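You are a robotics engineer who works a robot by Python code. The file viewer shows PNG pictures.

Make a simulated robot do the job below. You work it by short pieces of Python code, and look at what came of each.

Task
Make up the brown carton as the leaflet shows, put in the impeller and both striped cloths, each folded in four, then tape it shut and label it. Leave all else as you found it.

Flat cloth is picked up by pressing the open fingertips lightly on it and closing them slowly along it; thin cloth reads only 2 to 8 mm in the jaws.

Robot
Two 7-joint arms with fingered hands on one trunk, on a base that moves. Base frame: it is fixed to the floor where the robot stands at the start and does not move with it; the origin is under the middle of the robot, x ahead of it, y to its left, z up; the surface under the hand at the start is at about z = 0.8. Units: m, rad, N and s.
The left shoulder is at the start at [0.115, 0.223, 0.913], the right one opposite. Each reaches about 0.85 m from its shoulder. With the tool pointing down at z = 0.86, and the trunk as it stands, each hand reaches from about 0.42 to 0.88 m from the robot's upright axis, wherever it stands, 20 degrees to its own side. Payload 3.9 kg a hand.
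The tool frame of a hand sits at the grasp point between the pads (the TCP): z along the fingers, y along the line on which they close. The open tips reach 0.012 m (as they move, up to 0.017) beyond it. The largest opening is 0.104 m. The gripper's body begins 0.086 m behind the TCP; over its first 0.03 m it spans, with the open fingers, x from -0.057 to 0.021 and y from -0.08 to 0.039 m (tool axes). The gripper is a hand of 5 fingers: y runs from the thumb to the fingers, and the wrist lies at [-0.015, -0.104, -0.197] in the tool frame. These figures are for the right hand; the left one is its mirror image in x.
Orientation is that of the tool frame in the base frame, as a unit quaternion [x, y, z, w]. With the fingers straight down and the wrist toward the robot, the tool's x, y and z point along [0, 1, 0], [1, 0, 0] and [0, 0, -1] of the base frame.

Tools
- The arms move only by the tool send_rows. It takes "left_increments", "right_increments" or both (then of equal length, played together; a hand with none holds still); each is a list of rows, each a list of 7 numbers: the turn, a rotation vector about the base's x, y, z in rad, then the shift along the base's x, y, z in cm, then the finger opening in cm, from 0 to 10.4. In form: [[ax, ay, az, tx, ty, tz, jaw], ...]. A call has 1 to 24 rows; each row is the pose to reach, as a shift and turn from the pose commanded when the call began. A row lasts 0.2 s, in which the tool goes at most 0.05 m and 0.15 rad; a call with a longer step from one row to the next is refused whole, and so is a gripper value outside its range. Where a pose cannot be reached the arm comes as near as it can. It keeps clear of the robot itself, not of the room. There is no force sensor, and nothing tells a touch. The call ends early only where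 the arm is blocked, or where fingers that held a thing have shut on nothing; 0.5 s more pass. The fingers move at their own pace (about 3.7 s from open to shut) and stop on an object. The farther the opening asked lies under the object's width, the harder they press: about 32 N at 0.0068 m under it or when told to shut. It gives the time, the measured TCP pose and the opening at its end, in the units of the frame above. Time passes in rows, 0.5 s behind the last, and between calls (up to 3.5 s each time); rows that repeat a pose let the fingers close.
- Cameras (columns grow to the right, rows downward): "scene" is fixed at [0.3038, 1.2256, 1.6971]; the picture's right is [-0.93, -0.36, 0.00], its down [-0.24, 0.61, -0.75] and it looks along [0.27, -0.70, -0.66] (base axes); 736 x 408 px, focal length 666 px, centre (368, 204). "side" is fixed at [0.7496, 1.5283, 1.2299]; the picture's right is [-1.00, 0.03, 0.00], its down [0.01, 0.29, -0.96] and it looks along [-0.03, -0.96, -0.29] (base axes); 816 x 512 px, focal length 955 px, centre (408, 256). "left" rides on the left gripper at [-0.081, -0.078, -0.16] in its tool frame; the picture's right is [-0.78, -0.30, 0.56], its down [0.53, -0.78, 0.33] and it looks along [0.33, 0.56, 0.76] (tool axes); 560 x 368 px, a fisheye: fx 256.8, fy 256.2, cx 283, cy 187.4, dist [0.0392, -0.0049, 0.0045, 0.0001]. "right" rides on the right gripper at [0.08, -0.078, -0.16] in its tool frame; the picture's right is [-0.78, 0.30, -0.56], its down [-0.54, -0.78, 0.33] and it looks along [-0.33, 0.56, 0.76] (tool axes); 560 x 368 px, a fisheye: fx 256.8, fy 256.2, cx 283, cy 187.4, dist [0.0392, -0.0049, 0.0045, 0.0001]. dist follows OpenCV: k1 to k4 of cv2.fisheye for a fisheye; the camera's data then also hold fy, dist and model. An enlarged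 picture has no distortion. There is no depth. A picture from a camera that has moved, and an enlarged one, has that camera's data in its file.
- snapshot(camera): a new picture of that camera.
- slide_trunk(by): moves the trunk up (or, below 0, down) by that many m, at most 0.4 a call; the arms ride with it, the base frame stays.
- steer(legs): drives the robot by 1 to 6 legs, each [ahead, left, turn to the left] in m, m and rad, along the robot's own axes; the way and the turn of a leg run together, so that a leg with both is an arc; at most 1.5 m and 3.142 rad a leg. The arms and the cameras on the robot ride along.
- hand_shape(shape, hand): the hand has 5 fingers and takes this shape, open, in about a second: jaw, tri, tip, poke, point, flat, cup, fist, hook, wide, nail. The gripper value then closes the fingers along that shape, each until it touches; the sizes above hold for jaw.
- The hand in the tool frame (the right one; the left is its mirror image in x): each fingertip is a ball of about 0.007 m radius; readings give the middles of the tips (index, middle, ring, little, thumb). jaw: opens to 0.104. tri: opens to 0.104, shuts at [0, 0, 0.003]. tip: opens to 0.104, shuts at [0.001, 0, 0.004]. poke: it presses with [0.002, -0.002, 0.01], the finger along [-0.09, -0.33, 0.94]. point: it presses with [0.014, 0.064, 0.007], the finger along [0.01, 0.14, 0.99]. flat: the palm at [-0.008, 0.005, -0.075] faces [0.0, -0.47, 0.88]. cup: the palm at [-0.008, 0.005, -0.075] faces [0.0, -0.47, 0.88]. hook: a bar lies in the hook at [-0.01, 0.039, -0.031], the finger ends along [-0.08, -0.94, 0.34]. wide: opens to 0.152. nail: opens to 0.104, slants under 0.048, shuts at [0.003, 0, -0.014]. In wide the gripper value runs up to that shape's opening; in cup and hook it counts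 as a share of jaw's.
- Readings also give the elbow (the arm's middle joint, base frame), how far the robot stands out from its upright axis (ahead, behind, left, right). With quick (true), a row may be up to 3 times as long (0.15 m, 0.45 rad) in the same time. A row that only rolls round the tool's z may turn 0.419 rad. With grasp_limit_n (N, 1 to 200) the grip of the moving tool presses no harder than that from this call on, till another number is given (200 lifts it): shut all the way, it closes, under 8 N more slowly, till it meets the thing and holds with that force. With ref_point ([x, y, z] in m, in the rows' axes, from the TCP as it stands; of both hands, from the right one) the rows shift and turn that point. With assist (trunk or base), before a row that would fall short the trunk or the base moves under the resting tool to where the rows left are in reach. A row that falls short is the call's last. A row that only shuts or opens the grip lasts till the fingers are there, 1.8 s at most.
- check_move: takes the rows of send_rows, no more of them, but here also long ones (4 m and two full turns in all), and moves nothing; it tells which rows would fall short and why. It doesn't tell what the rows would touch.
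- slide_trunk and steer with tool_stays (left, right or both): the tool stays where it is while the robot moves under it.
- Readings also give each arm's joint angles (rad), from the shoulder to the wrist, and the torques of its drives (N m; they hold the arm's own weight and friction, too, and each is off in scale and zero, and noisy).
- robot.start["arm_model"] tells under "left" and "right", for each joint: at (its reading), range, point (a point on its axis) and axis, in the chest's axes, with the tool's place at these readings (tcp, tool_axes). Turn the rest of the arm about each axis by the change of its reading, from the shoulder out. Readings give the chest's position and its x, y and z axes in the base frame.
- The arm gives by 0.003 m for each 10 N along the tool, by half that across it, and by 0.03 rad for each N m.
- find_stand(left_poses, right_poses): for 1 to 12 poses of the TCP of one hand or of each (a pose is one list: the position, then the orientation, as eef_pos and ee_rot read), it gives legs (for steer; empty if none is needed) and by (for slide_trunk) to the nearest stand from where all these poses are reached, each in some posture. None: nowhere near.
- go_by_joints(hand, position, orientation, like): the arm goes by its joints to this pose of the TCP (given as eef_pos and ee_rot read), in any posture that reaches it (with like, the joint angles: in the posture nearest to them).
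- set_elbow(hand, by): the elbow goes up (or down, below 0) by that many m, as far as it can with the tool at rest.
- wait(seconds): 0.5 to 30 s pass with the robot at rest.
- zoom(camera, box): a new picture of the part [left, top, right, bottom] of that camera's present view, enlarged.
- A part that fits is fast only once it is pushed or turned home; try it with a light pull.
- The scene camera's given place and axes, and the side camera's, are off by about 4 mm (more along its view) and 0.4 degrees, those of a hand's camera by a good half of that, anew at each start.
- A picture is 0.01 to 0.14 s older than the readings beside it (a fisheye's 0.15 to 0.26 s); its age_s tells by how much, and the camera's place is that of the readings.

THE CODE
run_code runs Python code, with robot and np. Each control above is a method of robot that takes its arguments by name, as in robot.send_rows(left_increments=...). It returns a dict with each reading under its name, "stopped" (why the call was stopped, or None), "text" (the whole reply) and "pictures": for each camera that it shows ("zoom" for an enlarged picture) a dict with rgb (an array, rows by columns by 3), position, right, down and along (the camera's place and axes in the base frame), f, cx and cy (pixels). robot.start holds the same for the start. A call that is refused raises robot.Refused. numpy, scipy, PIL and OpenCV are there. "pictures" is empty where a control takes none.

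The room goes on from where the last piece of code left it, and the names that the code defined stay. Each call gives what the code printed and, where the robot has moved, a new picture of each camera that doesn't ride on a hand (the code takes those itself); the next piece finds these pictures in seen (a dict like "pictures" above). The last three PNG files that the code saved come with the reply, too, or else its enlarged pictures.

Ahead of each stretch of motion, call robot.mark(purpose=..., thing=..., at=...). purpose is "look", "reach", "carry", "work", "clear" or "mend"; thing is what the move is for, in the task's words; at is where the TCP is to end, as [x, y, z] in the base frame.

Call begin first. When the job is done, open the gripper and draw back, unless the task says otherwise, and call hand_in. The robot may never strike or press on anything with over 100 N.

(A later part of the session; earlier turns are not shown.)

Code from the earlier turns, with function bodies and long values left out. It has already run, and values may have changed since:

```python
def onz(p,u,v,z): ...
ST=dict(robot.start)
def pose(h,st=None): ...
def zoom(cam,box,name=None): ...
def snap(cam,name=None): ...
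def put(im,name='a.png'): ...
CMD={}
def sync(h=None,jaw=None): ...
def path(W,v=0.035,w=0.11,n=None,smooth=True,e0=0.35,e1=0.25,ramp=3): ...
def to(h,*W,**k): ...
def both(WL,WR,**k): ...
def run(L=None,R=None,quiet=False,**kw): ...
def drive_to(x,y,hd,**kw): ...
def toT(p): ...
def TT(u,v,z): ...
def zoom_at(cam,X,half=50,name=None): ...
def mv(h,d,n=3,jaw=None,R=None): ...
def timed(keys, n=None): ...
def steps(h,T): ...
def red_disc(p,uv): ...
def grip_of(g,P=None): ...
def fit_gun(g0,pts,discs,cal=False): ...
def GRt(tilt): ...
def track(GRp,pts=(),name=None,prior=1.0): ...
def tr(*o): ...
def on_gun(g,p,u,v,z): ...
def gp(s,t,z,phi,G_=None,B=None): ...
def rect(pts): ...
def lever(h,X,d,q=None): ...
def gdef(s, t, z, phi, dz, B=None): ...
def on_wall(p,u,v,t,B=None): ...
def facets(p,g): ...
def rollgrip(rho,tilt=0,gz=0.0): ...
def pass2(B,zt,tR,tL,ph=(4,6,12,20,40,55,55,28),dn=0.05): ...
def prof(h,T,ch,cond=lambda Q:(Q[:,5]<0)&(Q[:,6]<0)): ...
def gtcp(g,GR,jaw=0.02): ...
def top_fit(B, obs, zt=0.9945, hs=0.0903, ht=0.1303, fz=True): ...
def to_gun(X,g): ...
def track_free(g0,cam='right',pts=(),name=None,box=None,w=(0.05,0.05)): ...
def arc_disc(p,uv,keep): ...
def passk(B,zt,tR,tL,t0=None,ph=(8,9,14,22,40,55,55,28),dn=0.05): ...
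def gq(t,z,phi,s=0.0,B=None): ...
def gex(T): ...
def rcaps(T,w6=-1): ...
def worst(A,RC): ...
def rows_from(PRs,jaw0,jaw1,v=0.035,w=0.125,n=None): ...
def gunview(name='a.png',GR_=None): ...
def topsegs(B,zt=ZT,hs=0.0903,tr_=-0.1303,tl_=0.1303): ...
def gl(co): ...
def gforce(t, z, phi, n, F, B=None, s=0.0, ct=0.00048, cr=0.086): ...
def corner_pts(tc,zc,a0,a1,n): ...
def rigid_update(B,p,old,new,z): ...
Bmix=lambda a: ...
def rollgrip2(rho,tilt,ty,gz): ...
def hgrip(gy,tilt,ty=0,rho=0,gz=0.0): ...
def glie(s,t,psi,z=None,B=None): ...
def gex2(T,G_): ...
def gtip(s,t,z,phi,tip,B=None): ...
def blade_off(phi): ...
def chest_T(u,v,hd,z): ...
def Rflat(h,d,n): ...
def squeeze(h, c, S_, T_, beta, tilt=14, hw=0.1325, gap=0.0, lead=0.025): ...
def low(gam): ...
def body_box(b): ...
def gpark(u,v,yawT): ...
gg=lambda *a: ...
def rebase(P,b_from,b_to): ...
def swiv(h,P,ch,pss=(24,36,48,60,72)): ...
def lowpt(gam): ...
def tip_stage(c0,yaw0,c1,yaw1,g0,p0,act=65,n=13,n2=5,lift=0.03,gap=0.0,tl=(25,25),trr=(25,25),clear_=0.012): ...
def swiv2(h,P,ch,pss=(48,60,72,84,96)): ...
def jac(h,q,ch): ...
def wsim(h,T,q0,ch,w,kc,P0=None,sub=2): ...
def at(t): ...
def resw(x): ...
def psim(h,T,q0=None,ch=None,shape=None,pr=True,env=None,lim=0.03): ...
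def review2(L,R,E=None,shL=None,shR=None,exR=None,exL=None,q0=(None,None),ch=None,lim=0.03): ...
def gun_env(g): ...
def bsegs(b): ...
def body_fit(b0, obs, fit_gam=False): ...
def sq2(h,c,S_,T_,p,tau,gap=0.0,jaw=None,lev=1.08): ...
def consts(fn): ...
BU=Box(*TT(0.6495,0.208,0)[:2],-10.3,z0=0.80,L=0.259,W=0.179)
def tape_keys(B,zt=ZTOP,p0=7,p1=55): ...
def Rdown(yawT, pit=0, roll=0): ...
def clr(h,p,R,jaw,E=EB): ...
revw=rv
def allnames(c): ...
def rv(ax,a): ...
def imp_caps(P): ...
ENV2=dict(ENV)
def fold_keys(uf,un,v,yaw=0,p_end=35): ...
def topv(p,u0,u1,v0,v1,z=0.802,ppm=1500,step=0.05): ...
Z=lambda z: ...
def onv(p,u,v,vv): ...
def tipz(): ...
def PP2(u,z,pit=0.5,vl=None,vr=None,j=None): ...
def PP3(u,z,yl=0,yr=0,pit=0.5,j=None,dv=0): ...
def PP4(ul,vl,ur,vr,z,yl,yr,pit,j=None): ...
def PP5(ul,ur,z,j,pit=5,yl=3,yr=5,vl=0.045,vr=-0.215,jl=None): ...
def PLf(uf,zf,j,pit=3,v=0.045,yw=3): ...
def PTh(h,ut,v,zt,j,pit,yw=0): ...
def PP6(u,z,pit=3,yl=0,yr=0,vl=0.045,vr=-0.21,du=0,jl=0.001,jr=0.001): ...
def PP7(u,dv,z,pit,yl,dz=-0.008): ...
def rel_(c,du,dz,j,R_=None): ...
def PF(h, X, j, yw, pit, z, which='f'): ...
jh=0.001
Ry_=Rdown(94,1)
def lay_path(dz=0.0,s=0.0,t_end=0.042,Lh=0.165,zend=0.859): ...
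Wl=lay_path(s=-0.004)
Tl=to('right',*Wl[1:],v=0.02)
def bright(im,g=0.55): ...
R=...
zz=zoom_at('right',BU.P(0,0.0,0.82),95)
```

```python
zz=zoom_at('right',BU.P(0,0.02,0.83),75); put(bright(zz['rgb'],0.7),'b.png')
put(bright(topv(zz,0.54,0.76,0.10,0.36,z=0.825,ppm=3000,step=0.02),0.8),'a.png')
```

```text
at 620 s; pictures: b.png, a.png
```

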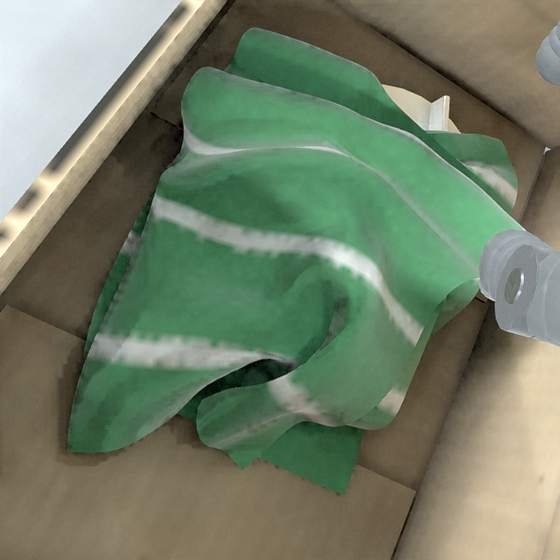

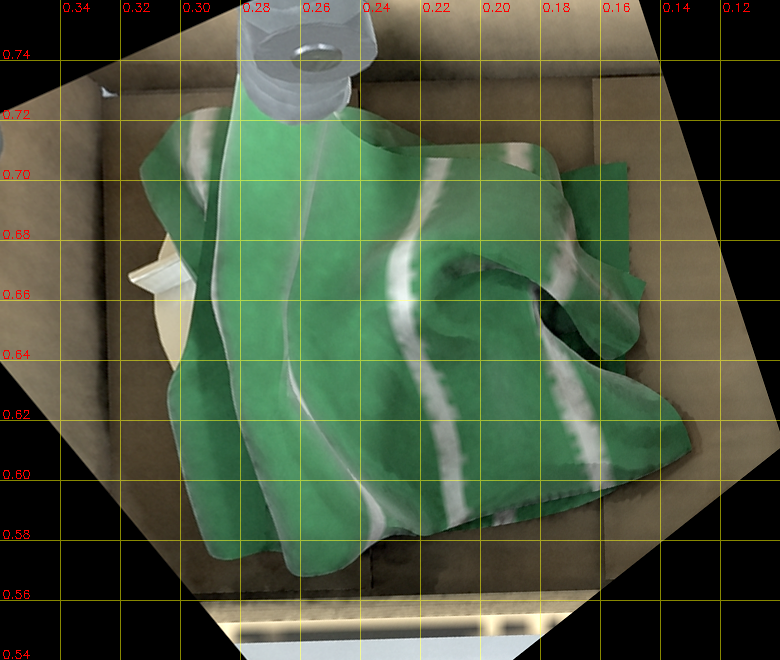

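```python
robot.mark(purpose='reach',thing='blue striped cloth',at=[float(x) for x in TT(0.37,0.79,0.812)])
WL=[(TT(0.59,0.47,1.045),Rdown(-5,5),0.065),(TT(0.61,0.39,1.05),Rdown(0,2),0.08)]
WR=[(TT(0.645,0.20,1.05),Rdown(70,1),0.055),(TT(0.61,0.09,1.05),Rdown(0,2),0.08)]
L,R=both(WL,WR)
sl,sr,dm=revw(L,R,ENV2)
r=run(L,R)
zz=zoom_at('right',BU.P(0,0.02,0.83),75); put(bright(zz['rgb'],0.7),'c.png'); zgR=zz; zgL=zoom_at('left',BU.P(0,0.02,0.83),75); put(np.hstack([bright(zgL['rgb'],0.7),bright(zgR['rgb'],0.7)]),'c.png')
```

```text
left n 18 ikerr 0.0000 margin 0.07 (J6 row 16) elbow z min 0.963 q [ 0.97  0.36 -0.52  1.91  0.47 -1.93  0.64] {}
right n 18 ikerr 0.0000 margin 0.60 (J4 row 17) elbow z min 1.192 q [ 1.92  0.74 -1.82  1.91  1.14 -1.22  1.28] {}
 arms 0.100 row 17 chest 0.249 steps [0.01, 0.019] [0.016, 0.108]
  near: 
left p [0.6787 0.2509 1.0504] err mm [-0.4 -0.2  0.4] deg [ 0.2  0.  -0. ] w 0.0776 q [0.991, 0.401, -0.56, 1.925, 0.517, -1.922, 0.682]
right p [ 0.6145 -0.0421  1.0499] err mm [-0.7 -0.1 -0.1] deg [ 0.2 -0.1  0.2] w 0.0776 q [2.066, 0.709, -1.995, 1.927, 1.189, -1.11, 1.342]
at 625 s; pictures: scene, side, c.png
```

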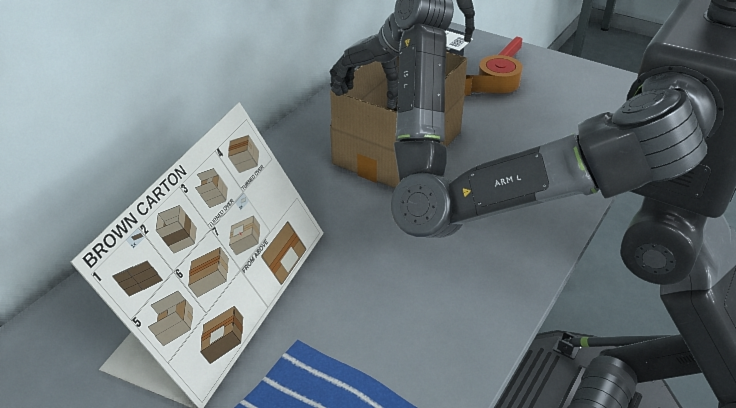

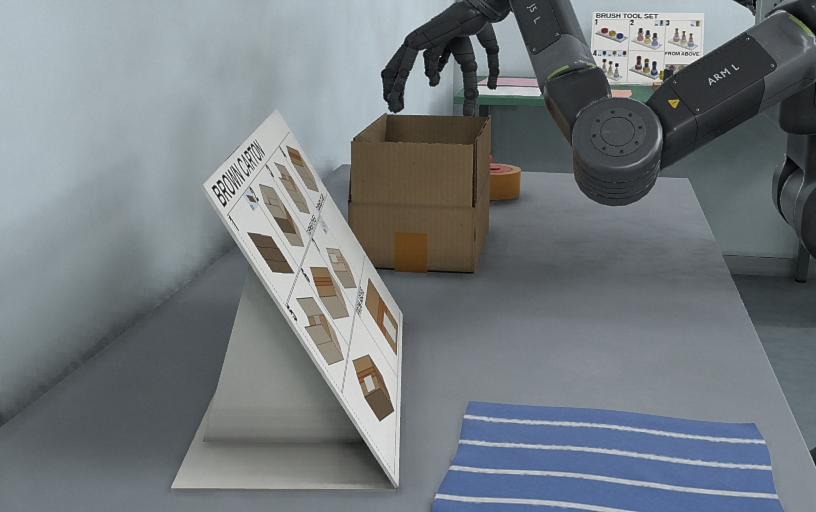

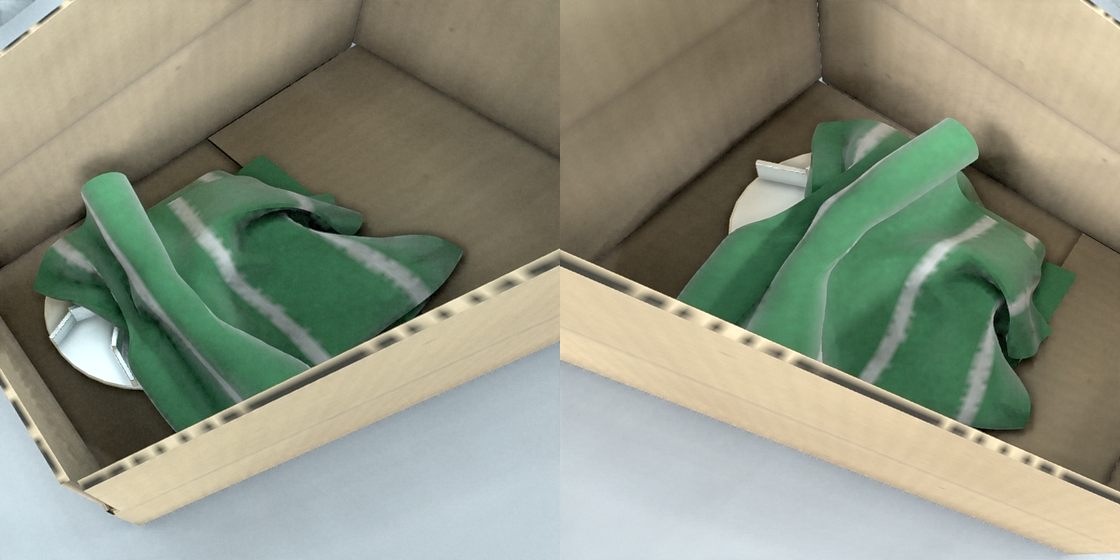

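```python
for nm,a,b in [('ridge far',(103,175),(388,120)),('top spine corner',(461,246),(468,428)),('c2',(262,156),(517,272)),('small ridge far',(36,290),(256,124)),('c1',(360,213),(490,335))]:
    print(nm,np.round(BU.inv(tr((zgL,*a),(zgR,*b))),3))
b=TT(-0.17,0.935,0); drive_to(b[0],b[1],-12.3)
print(toT(pose('left')[0]),toT(pose('right')[0]))
pl=snap('left'); pr=snap('right')
put(topv(pl,0.17,0.60,0.68,1.2),'a.png'); put(topv(pr,0.17,0.60,0.68,1.2),'b.png'); put(np.hstack([pl['rgb'],pr['rgb']]),'c.png')
```

```text
ridge far [0.056 0.038 0.902]
top spine corner [-0.037 -0.079  0.799]
c2 [ 0.065 -0.057  0.799]
small ridge far [0.053 0.099 0.832]
c1 [ 0.007 -0.06   0.811]
base [0.0231, 0.9388, -0.212] None
[0.3381 1.0724 1.0505] [0.3391 0.7725 1.0506]
at 629 s; pictures: scene, side, a.png, b.png, c.png
```

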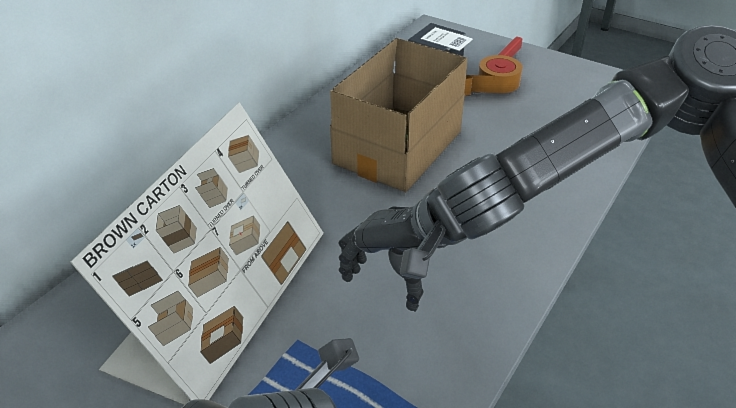

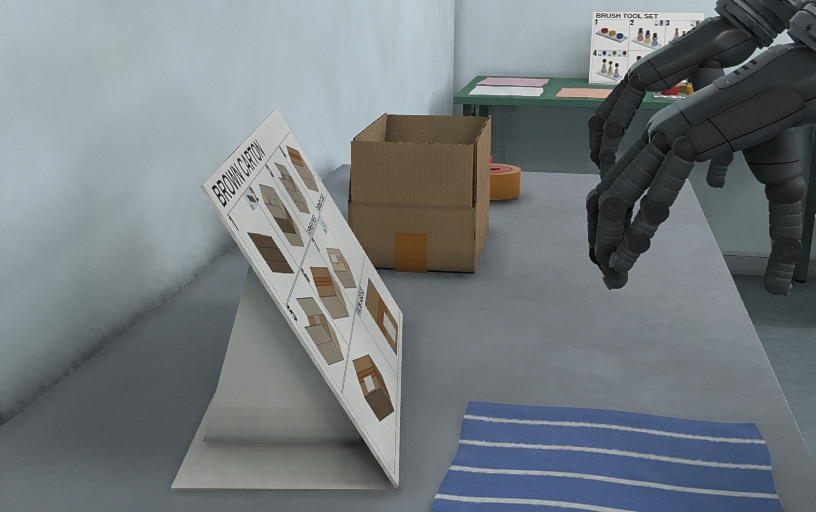

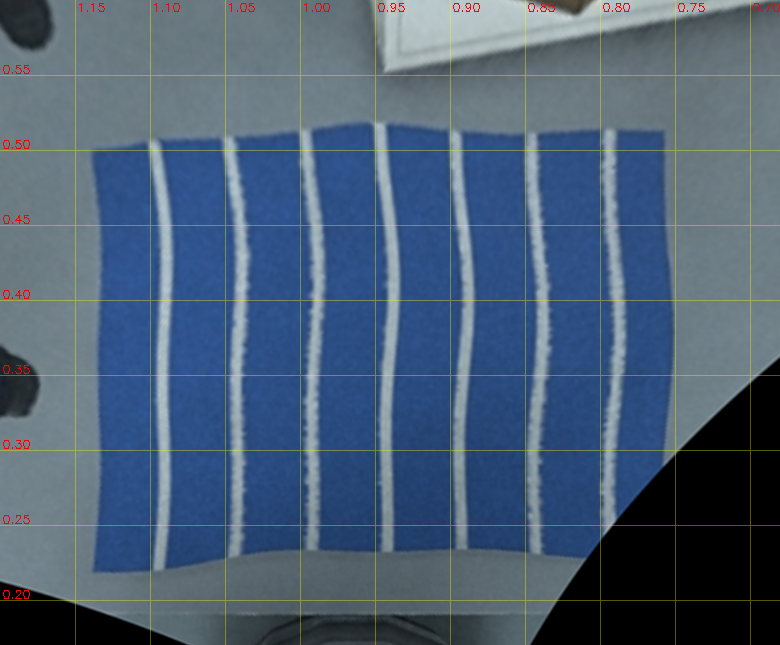

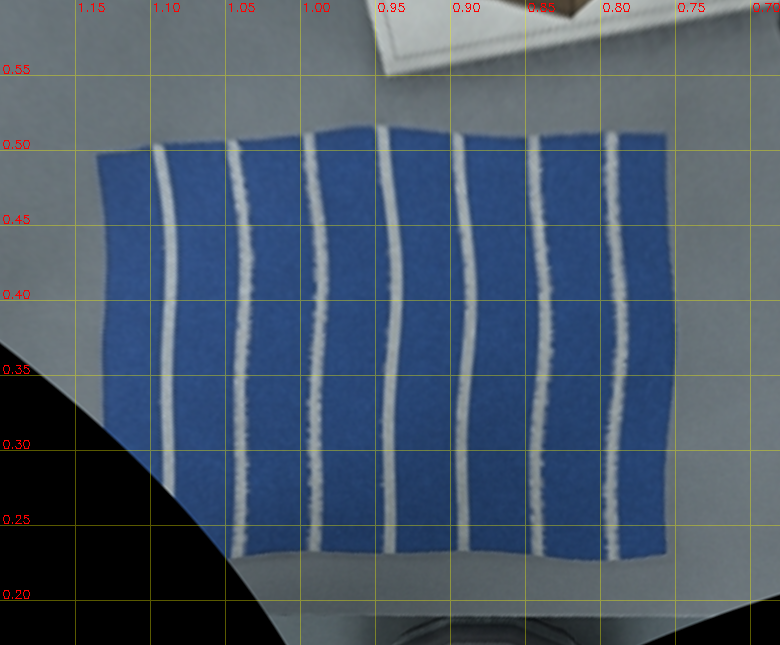

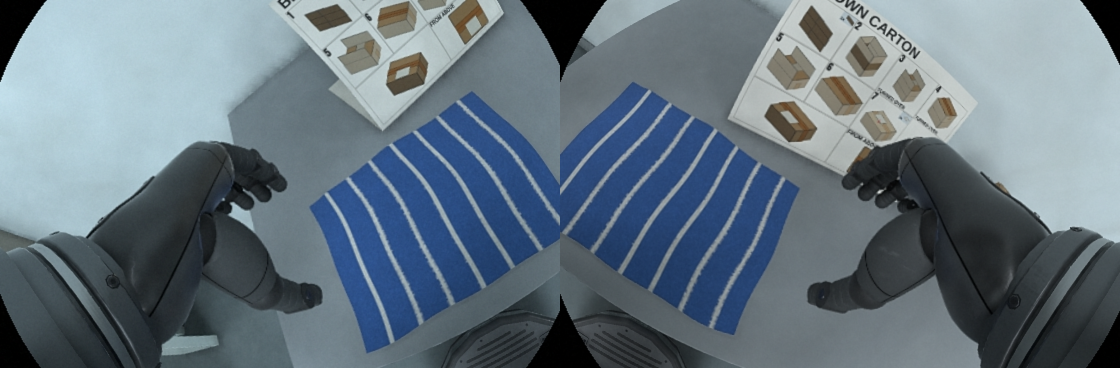

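```python
jo=0.075; hs_=0.0447
XFL=TT(0.362+hs_-0.002,1.097,0); XFR=TT(0.370+hs_-0.002,0.787,0)
zL,zR=0.8105,0.8118
def PB(j,dz=0.0,pit=0.3): return PF('left',XFL,j,1,pit,zL+dz),PF('right',XFR,j,1,pit,zR+dz)
a=PB(jo,0.022)
L,R=both([a[0]],[a[1]],n=10)
for dz in (0.011,0.004,0.0): a=PB(jo,dz); L.append(a[0]); R.append(a[1])
sl,sr,dm=revw(L,R,ENV2)
r=run(L,R); tipz()
robot.mark(purpose='work',thing='blue striped cloth',at=[float(x) for x in XFR+Z(0.813)])
ks=[PB(j) for j in np.linspace(0.07,0.04,7)]
try: r=run([k[0] for k in ks],[k[1] for k in ks])
except RuntimeError: sync('left',ST['left_width']); sync('right',ST['right_width'])
tipz()
pl=zoom_at('left',XFL+Z(0.81)+TT(-0.03,0,0),120,'a.png'); pr=zoom_at('right',XFR+Z(0.81)+TT(-0.03,0,0),120,'b.png'); zs=zoom('side',[430,340,816,512],'c.png')
```

```text
left n 13 ikerr 0.0000 margin 0.12 (J6 row 0) elbow z min 0.953 q [ 0.61  0.48 -0.7   1.65  0.32 -1.29  0.7 ] {'table': (-0.001, 12)}
right n 13 ikerr 0.0000 margin 0.53 (J3 row 6) elbow z min 1.151 q [ 1.48  0.56 -2.    1.61  0.69 -0.91  1.51] {'table': (0.001, 12)}
 arms 0.100 row 0 chest 0.255 steps [0.031, 0.004] [0.03, 0.005]
  near: table:L -0.001@12, table:R 0.001@12
left p [0.5859 0.9943 0.8119] err mm [0.1 0.  1.4] deg [ 0.  -0.2 -0.3] w 0.0736 q [0.578, 0.459, -0.653, 1.667, 0.297, -1.307, 0.658]
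right p [0.5274 0.6898 0.8129] err mm [-0.2  0.1  1.1] deg [-0.2 -0.3 -0.1] w 0.0744 q [1.569, 0.522, -2.126, 1.621, 0.7, -0.862, 1.616]
left z idx/mid/ring/thumb [0.8087 0.8097 0.8123 0.809 ] u [0.4057 0.4059 0.4048 0.315 ] v [1.0911 1.1063 1.1258 1.096 ] w 0.0736
right z idx/mid/ring/thumb [0.8088 0.8093 0.8145 0.8096] u [0.413  0.4135 0.4137 0.3221] v [0.793  0.776  0.7588 0.7852] w 0.0744
left p [0.6031 0.9907 0.8122] err mm [ 0.3 -0.2  1.7] deg [ 0.  -0.2 -0.1] w 0.04 q [0.618, 0.433, -0.653, 1.592, 0.307, -1.285, 0.632]
right p [0.5445 0.6863 0.8135] err mm [-0.1  0.   1.7] deg [-0.1 -0.2 -0.3] w 0.0396 q [1.566, 0.496, -2.117, 1.545, 0.75, -0.827, 1.56]
left z idx/mid/ring/thumb [0.8082 0.808  0.8125 0.8094] u [0.4054 0.4046 0.405  0.3514] v [1.0906 1.1071 1.124  1.0963] w 0.04
right z idx/mid/ring/thumb [0.8103 0.8091 0.8137 0.8095] u [0.4127 0.4127 0.4128 0.3571] v [0.7931 0.776  0.758  0.7855] w 0.0396
at 634 s; pictures: scene, side, a.png, b.png, c.png
```

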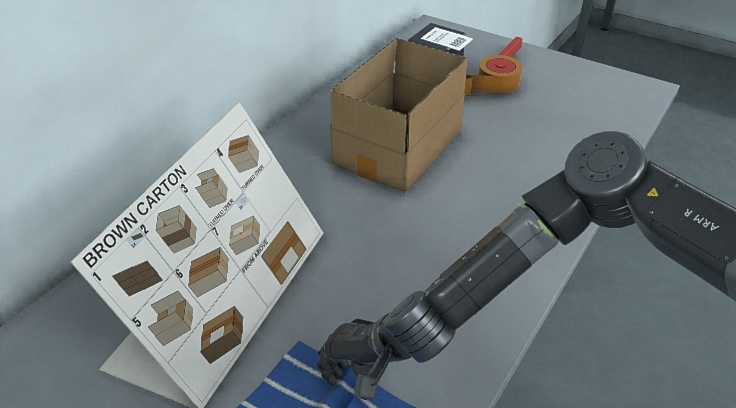

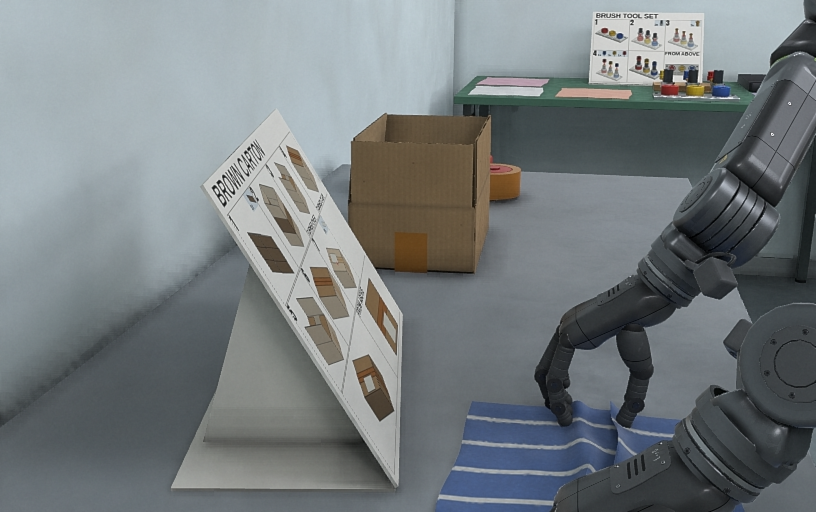

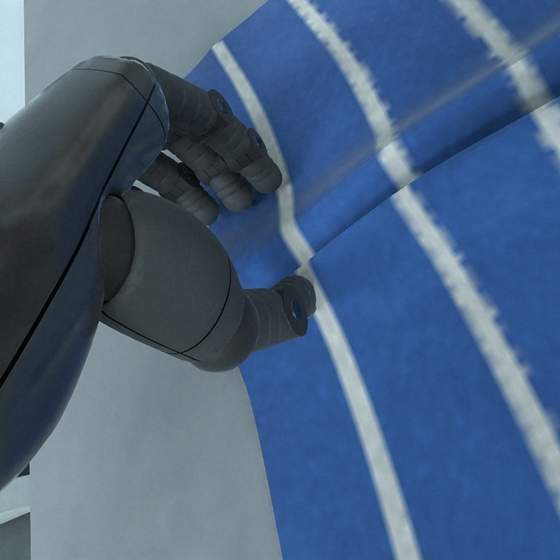

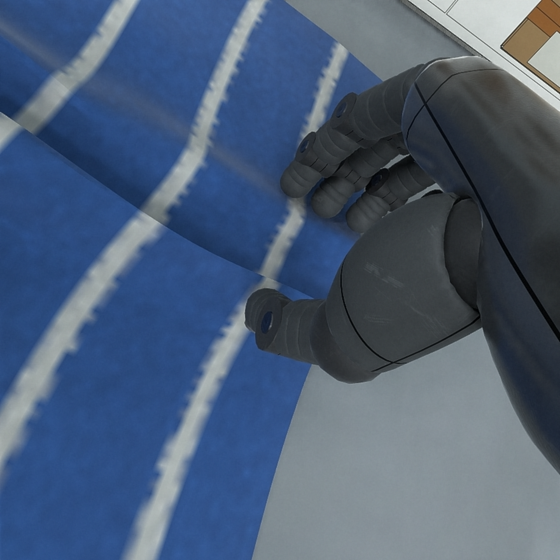

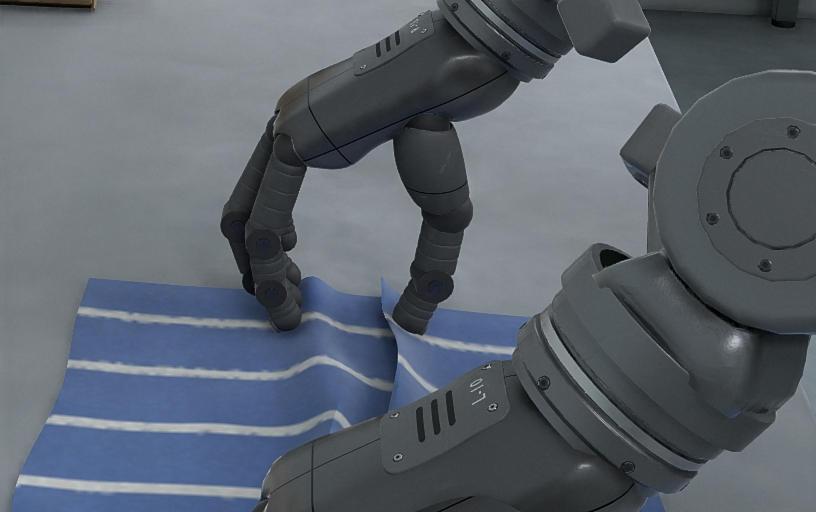

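```python
z2=zoom('side',[530,375,690,465],'a.png')
for nm,(x,y,vv) in dict(corner=(90,279,0.757),foot1=(275,291,0.751),c1=(315,277,0.751),val=(352,297,0.751),c2=(381,277,0.751),foot2=(430,309,0.751),s2e=(68,365,0.845),s2f=(275,372,0.84),s2c1=(325,357,0.84),s2v=(385,388,0.84),s2c2=(398,355,0.84),s2n=(440,392,0.84)).items(): print(nm,np.round(onv(zs,x,y,vv),4))
```

```text
corner [0.5083 0.757  0.8006]
foot1 [0.4194 0.751  0.7993]
c1 [0.4009 0.751  0.8083]
val [0.383  0.751  0.7994]
c2 [0.3701 0.751  0.811 ]
foot2 [0.3464 0.751  0.7965]
s2e [0.5074 0.845  0.8   ]
s2f [0.4165 0.84   0.8029]
s2c1 [0.3954 0.84   0.8123]
s2v [0.369  0.84   0.7999]
s2c2 [0.3645 0.84   0.8162]
s2n [0.3456 0.84   0.8003]
at 634 s; pictures: a.png
```

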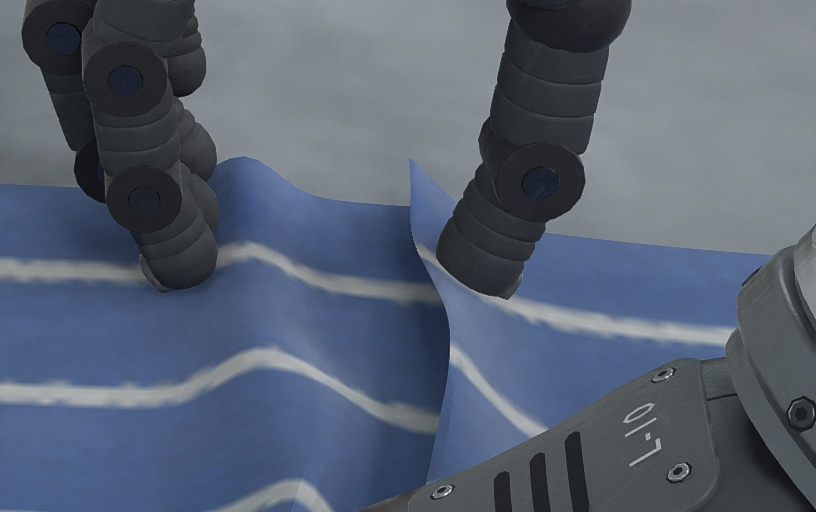

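```python
robot.mark(purpose='mend',thing='blue striped cloth',at=[float(x) for x in XFR+Z(0.813)])
ks=[PB(j,0.0005,0.8) for j in np.linspace(0.046,0.083,7)]+[PB(0.083,0.005),PB(0.08,0.009)]
r=run([k[0] for k in ks],[k[1] for k in ks]); tipz()
pl=snap('left'); pr=snap('right'); zs=zoom('side',[430,340,816,512],'c.png')
put(np.hstack([topv(pl,0.2,0.54,0.93,1.16,ppm=2000,step=0.02),topv(pr,0.2,0.54,0.72,0.95,ppm=2000,step=0.02)]),'a.png')
```

```text
left p [0.5831 0.9952 0.8195] err mm [-0.3  0.5  0. ] deg [ 0.  -0.2  0.1] w 0.0776 q [0.585, 0.473, -0.658, 1.696, 0.305, -1.333, 0.675]
right p [0.5252 0.6901 0.8209] err mm [ 0.  -0.1  0.1] deg [-0.1 -0.1  0.2] w 0.0788 q [1.58, 0.539, -2.108, 1.646, 0.716, -0.878, 1.59]
left z idx/mid/ring/thumb [0.8151 0.8156 0.8196 0.8165] u [0.4042 0.4067 0.405  0.3129] v [1.0913 1.1084 1.1244 1.0955] w 0.0776
right z idx/mid/ring/thumb [0.8166 0.8181 0.822  0.8176] u [0.4119 0.4134 0.4137 0.3193] v [0.7934 0.7764 0.7599 0.785 ] w 0.0788
at 637 s; pictures: scene, side, c.png, a.png
```

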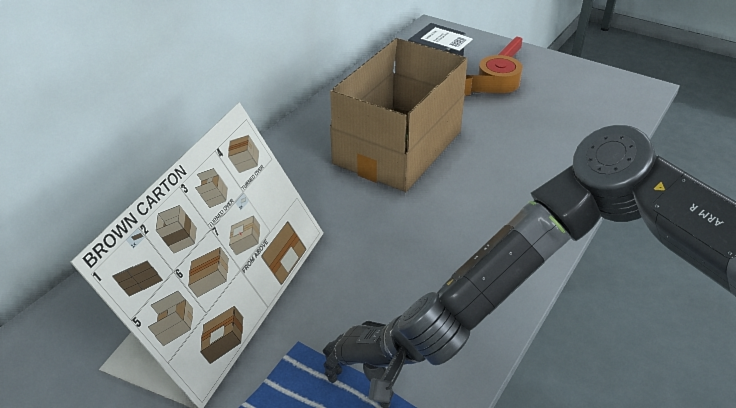

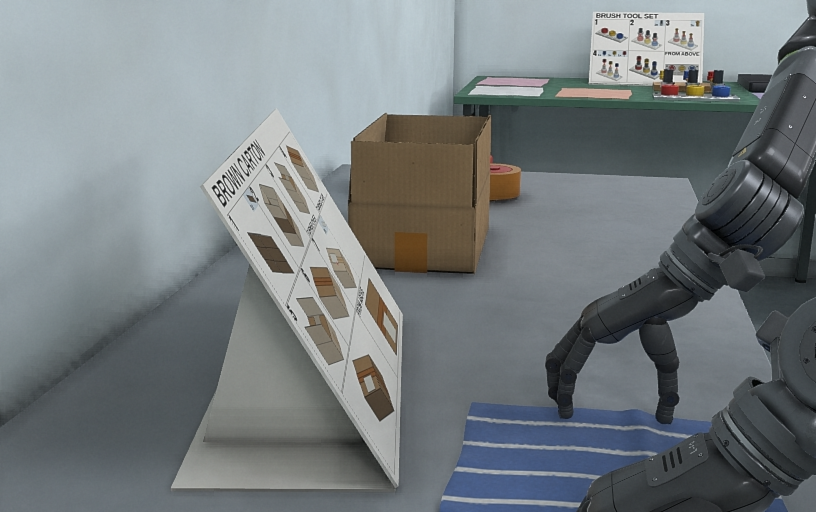

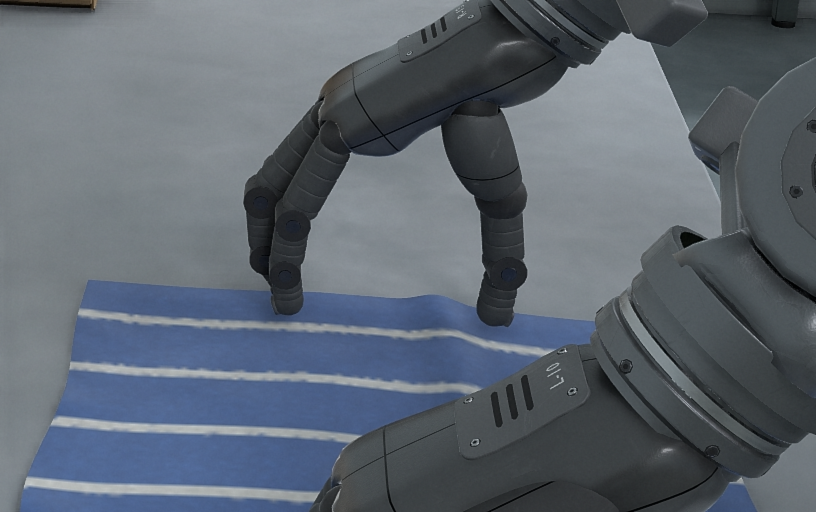

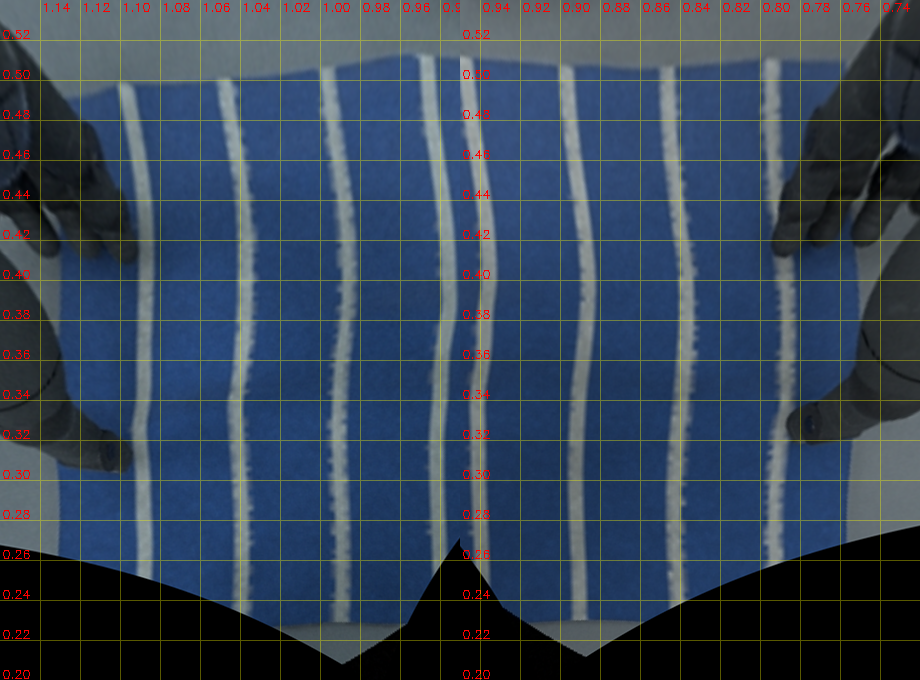

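```python
robot.mark(purpose='work',thing='blue striped cloth',at=[float(x) for x in TT(0.39,0.787,0.813)])
c0=(CMD['left'],CMD['right'])
XFL=TT(0.357+0.030,1.097,0); XFR=TT(0.369+0.030,0.787,0); jo=0.047
a=PB(jo,0.008,0.6); b=PB(jo,0.0,0.6)
L=timed([(0,c0[0]),(6,a[0]),(8,b[0])]); R=timed([(0,c0[1]),(6,a[1]),(8,b[1])])
ks=[PB(j,0.0002,p) for j,p in zip(np.linspace(0.042,0.018,6),np.linspace(0.7,1.2,6))]
L+=[k[0] for k in ks]; R+=[k[1] for k in ks]
try: r=run(L,R)
except RuntimeError: sync('left',ST['left_width']); sync('right',ST['right_width'])
tipz()
pl=zoom_at('left',XFL+Z(0.81)+TT(-0.02,0,0),110,'a.png'); pr=zoom_at('right',XFR+Z(0.81)+TT(-0.02,0,0),110,'b.png'); zs=zoom('side',[490,360,720,490],'c.png')
```

```text
left p [0.5963 0.9923 0.8119] err mm [ 0.2 -0.2  1.2] deg [-0.2  0.1  0.1] w 0.0216 q [0.599, 0.454, -0.66, 1.632, 0.297, -1.281, 0.661]
right p [0.5419 0.6873 0.8121] err mm [0.1 0.2 0.1] deg [-0.2  0.2 -0.3] w 0.0164 q [1.559, 0.501, -2.114, 1.562, 0.719, -0.841, 1.581]
left z idx/mid/ring/thumb [0.8091 0.8095 0.8119 0.8101] u [0.3881 0.3888 0.3856 0.358 ] v [1.0906 1.1078 1.1236 1.0967] w 0.0216
right z idx/mid/ring/thumb [0.8097 0.81   0.8125 0.8124] u [0.3923 0.3974 0.397  0.3778] v [0.7933 0.7757 0.7592 0.7873] w 0.0164
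at 641 s; pictures: scene, side, a.png, b.png, c.png
```

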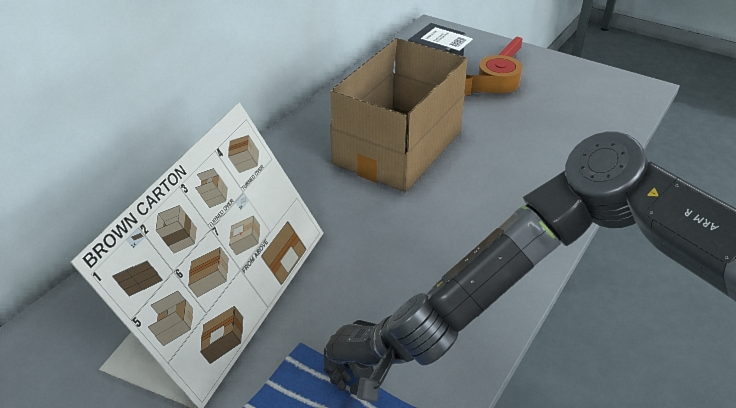

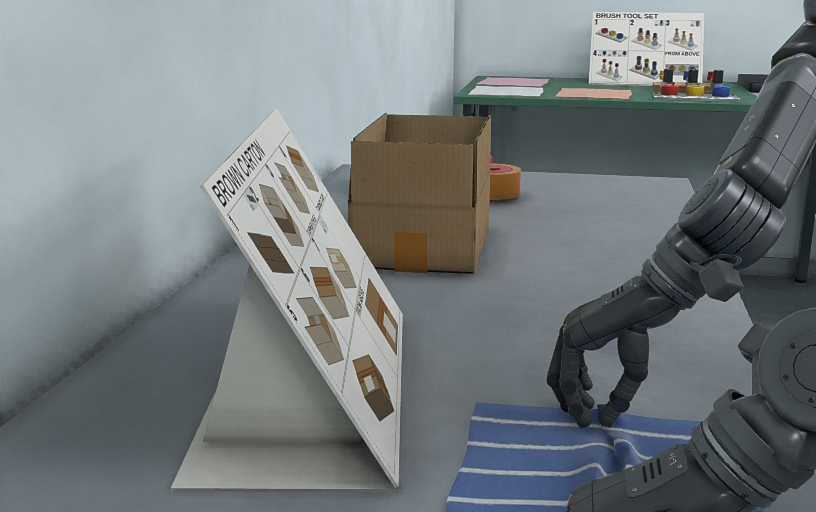

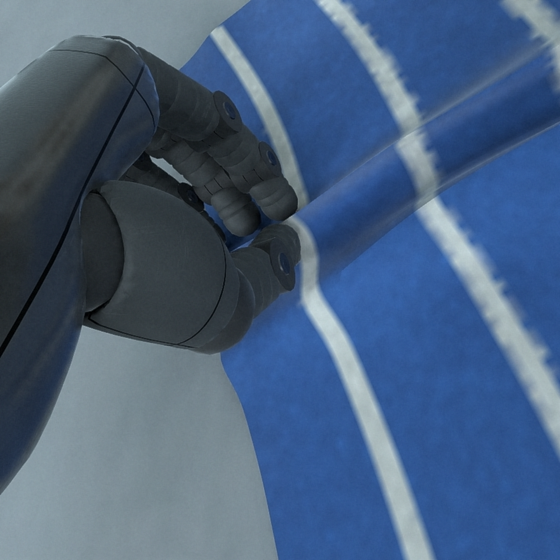

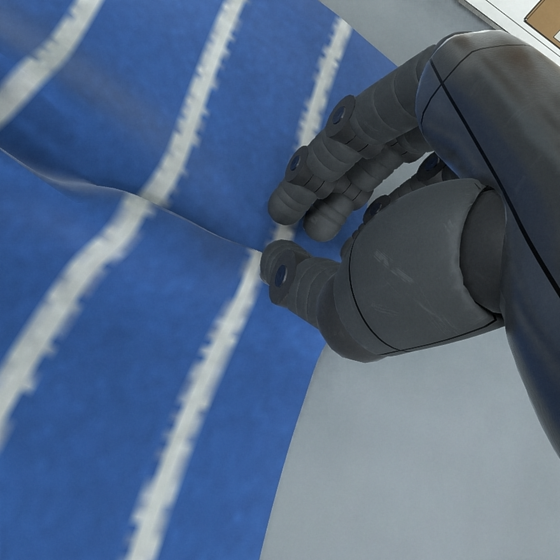

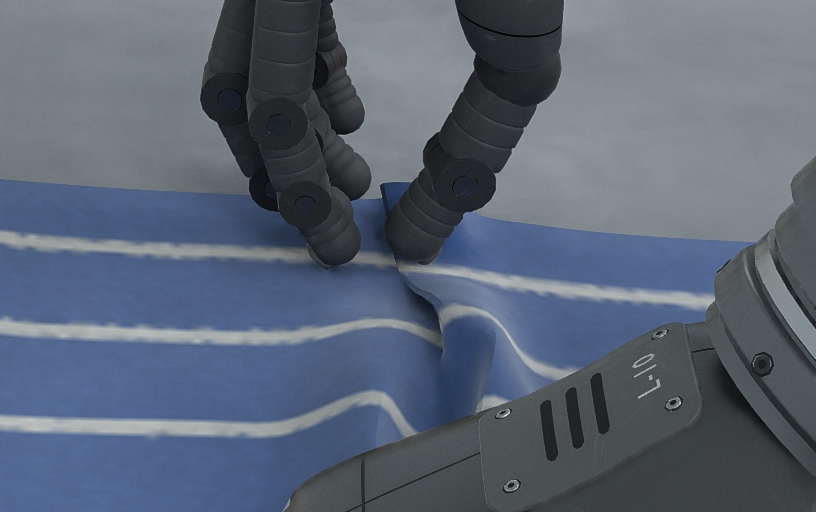

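```python
for nm,(x,y,vv) in dict(Zedge=(383,185,0.751),Zs7=(398,265,0.79),b6=(390,322,0.84),r6=(460,308,0.84),f6=(300,338,0.84),b5=(378,395,0.89),f5=(270,428,0.89)).items(): print(nm,np.round(onv(zs,x,y,vv),4))
z3=zoom_at('right',TT(0.37,1.05,0.81),45,'a.png'); z4=zoom_at('left',TT(0.372,1.097,0.81),55,'b.png')
pl=snap('left'); pr=snap('right')
put(np.hstack([topv(pl,0.28,0.52,0.93,1.16,z=0.805,ppm=2300,step=0.02),topv(pr,0.28,0.52,0.72,0.95,z=0.805,ppm=2300,step=0.02)]),'c.png')
```

```text
Zedge [0.3819 0.751  0.8054]
Zs7 [0.3777 0.79   0.8002]
b6 [0.3805 0.84   0.8087]
r6 [0.3631 0.84   0.8144]
f6 [0.4032 0.84   0.8018]
b5 [0.3839 0.89   0.8146]
f5 [0.4095 0.89   0.8028]
at 641 s; pictures: a.png, b.png, c.png
```

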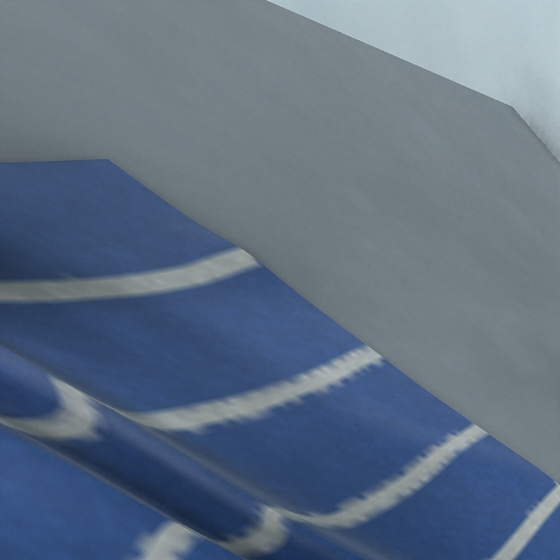

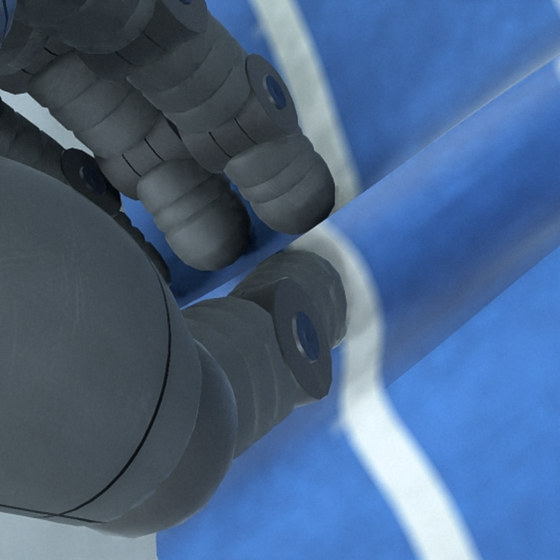

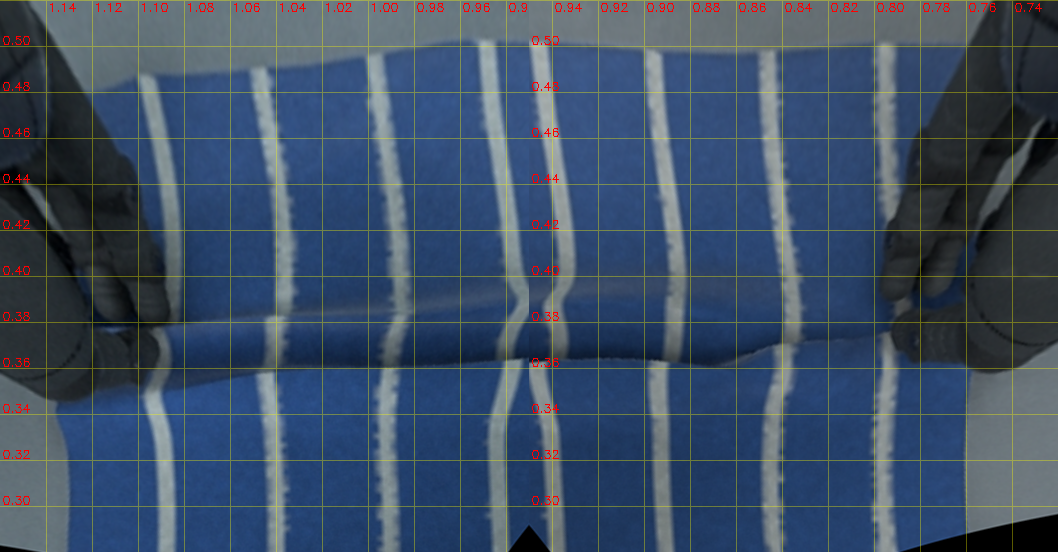

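```python
robot.mark(purpose='mend',thing='blue striped cloth',at=[float(x) for x in XFR+Z(0.813)])
js=np.linspace(0.024,0.062,8)
ks=[PB(j,0.0005,1.0) for j in js]+[PB(0.062,0.005),PB(0.056,0.010)]
r=run([k[0] for k in ks],[k[1] for k in ks]); tipz()
pl=snap('left'); pr=snap('right'); zs=zoom('side',[430,340,816,512],'c.png')
put(np.hstack([topv(pl,0.2,0.54,0.93,1.16,ppm=2000,step=0.02),topv(pr,0.2,0.54,0.72,0.95,ppm=2000,step=0.02)]),'a.png')
```

```text
left p [0.5779 0.9964 0.8204] err mm [ 0.2  0.2 -0.1] deg [-0.1 -0.1  0.1] w 0.0584 q [0.572, 0.476, -0.651, 1.716, 0.302, -1.344, 0.677]
right p [0.523  0.6913 0.8217] err mm [-0.4  0.6 -0.1] deg [ 0.1 -0.1 -0.1] w 0.058 q [1.587, 0.538, -2.121, 1.655, 0.712, -0.876, 1.609]
left z idx/mid/ring/thumb [0.8165 0.816  0.8203 0.8169] u [0.3874 0.3876 0.3868 0.3129] v [1.0916 1.1095 1.1239 1.096 ] w 0.0584
right z idx/mid/ring/thumb [0.8181 0.8179 0.8209 0.8191] u [0.3986 0.399  0.4001 0.3251] v [0.7935 0.776  0.7585 0.7868] w 0.058
at 644 s; pictures: scene, side, c.png, a.png
```

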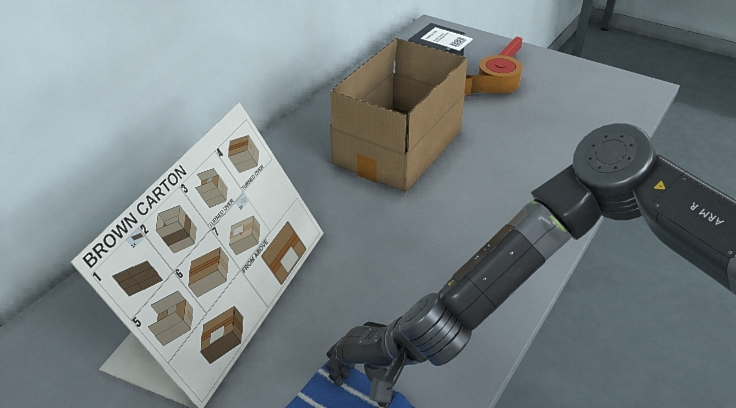

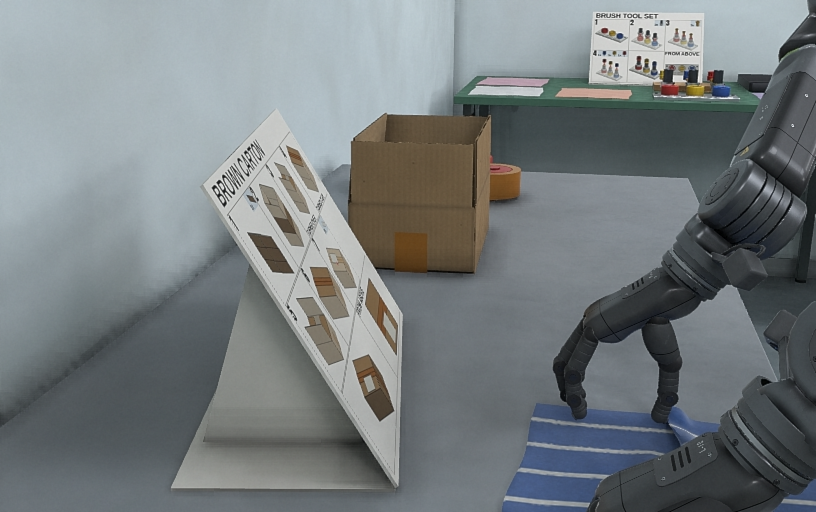

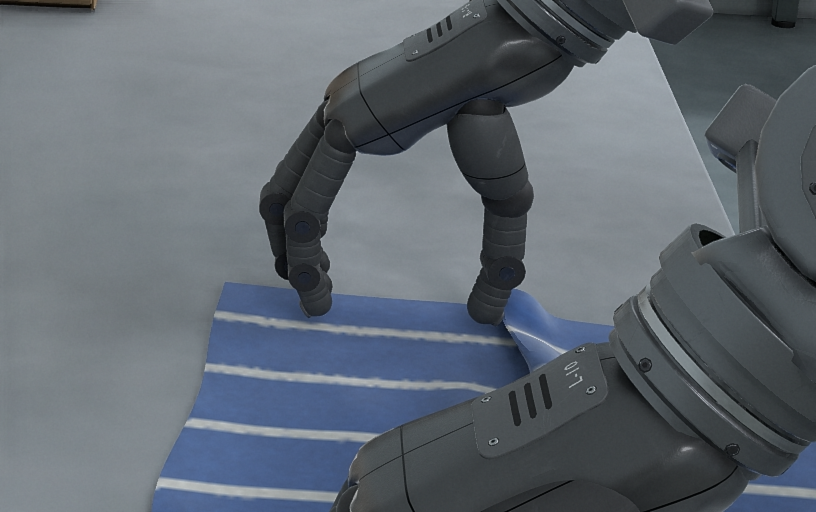

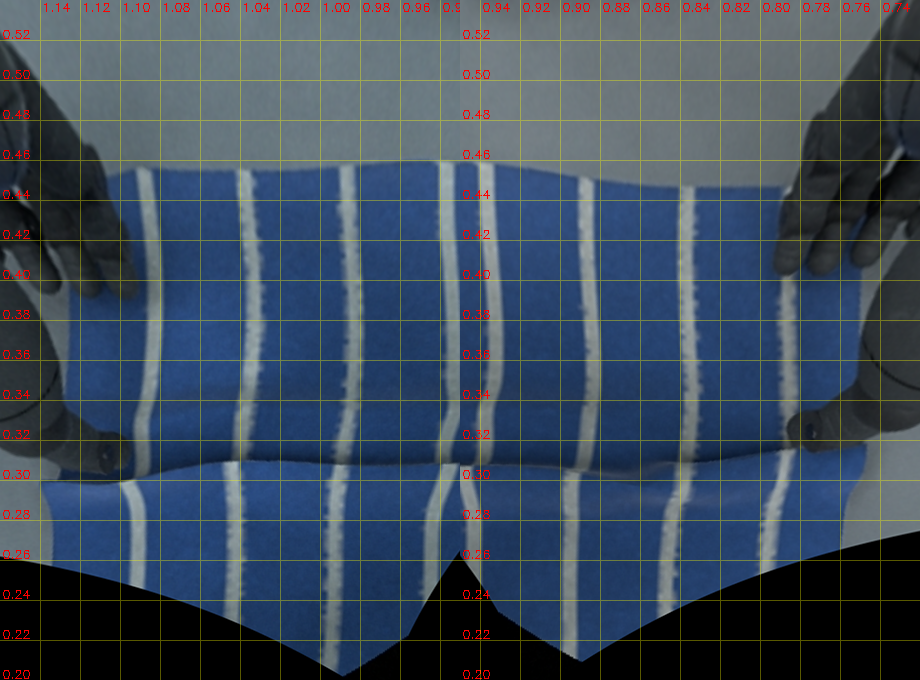

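```python
import inspect
ps=snap('scene','s.png'); pd=snap('side','d.png')
pl=snap('left'); pr=snap('right')
from PIL import Image
im=np.hstack([bright(pl['rgb']) if False else pl['rgb'],pr['rgb']])
Image.fromarray(im.astype(np.uint8)).resize((im.shape[1]*3//2,im.shape[0]*3//2)).save('h.png')
tipz()
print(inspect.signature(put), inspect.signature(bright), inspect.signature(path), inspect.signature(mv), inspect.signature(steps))
```

```text
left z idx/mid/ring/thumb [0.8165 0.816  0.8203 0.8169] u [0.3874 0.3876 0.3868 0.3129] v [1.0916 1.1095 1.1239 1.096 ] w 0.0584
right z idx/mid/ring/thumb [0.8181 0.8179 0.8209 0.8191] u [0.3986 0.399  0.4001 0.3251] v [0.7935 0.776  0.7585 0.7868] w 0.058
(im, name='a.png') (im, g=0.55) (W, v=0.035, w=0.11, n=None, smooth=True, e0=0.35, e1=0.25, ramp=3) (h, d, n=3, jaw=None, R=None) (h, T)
at 644 s; pictures: s.png, d.png, h.png
```

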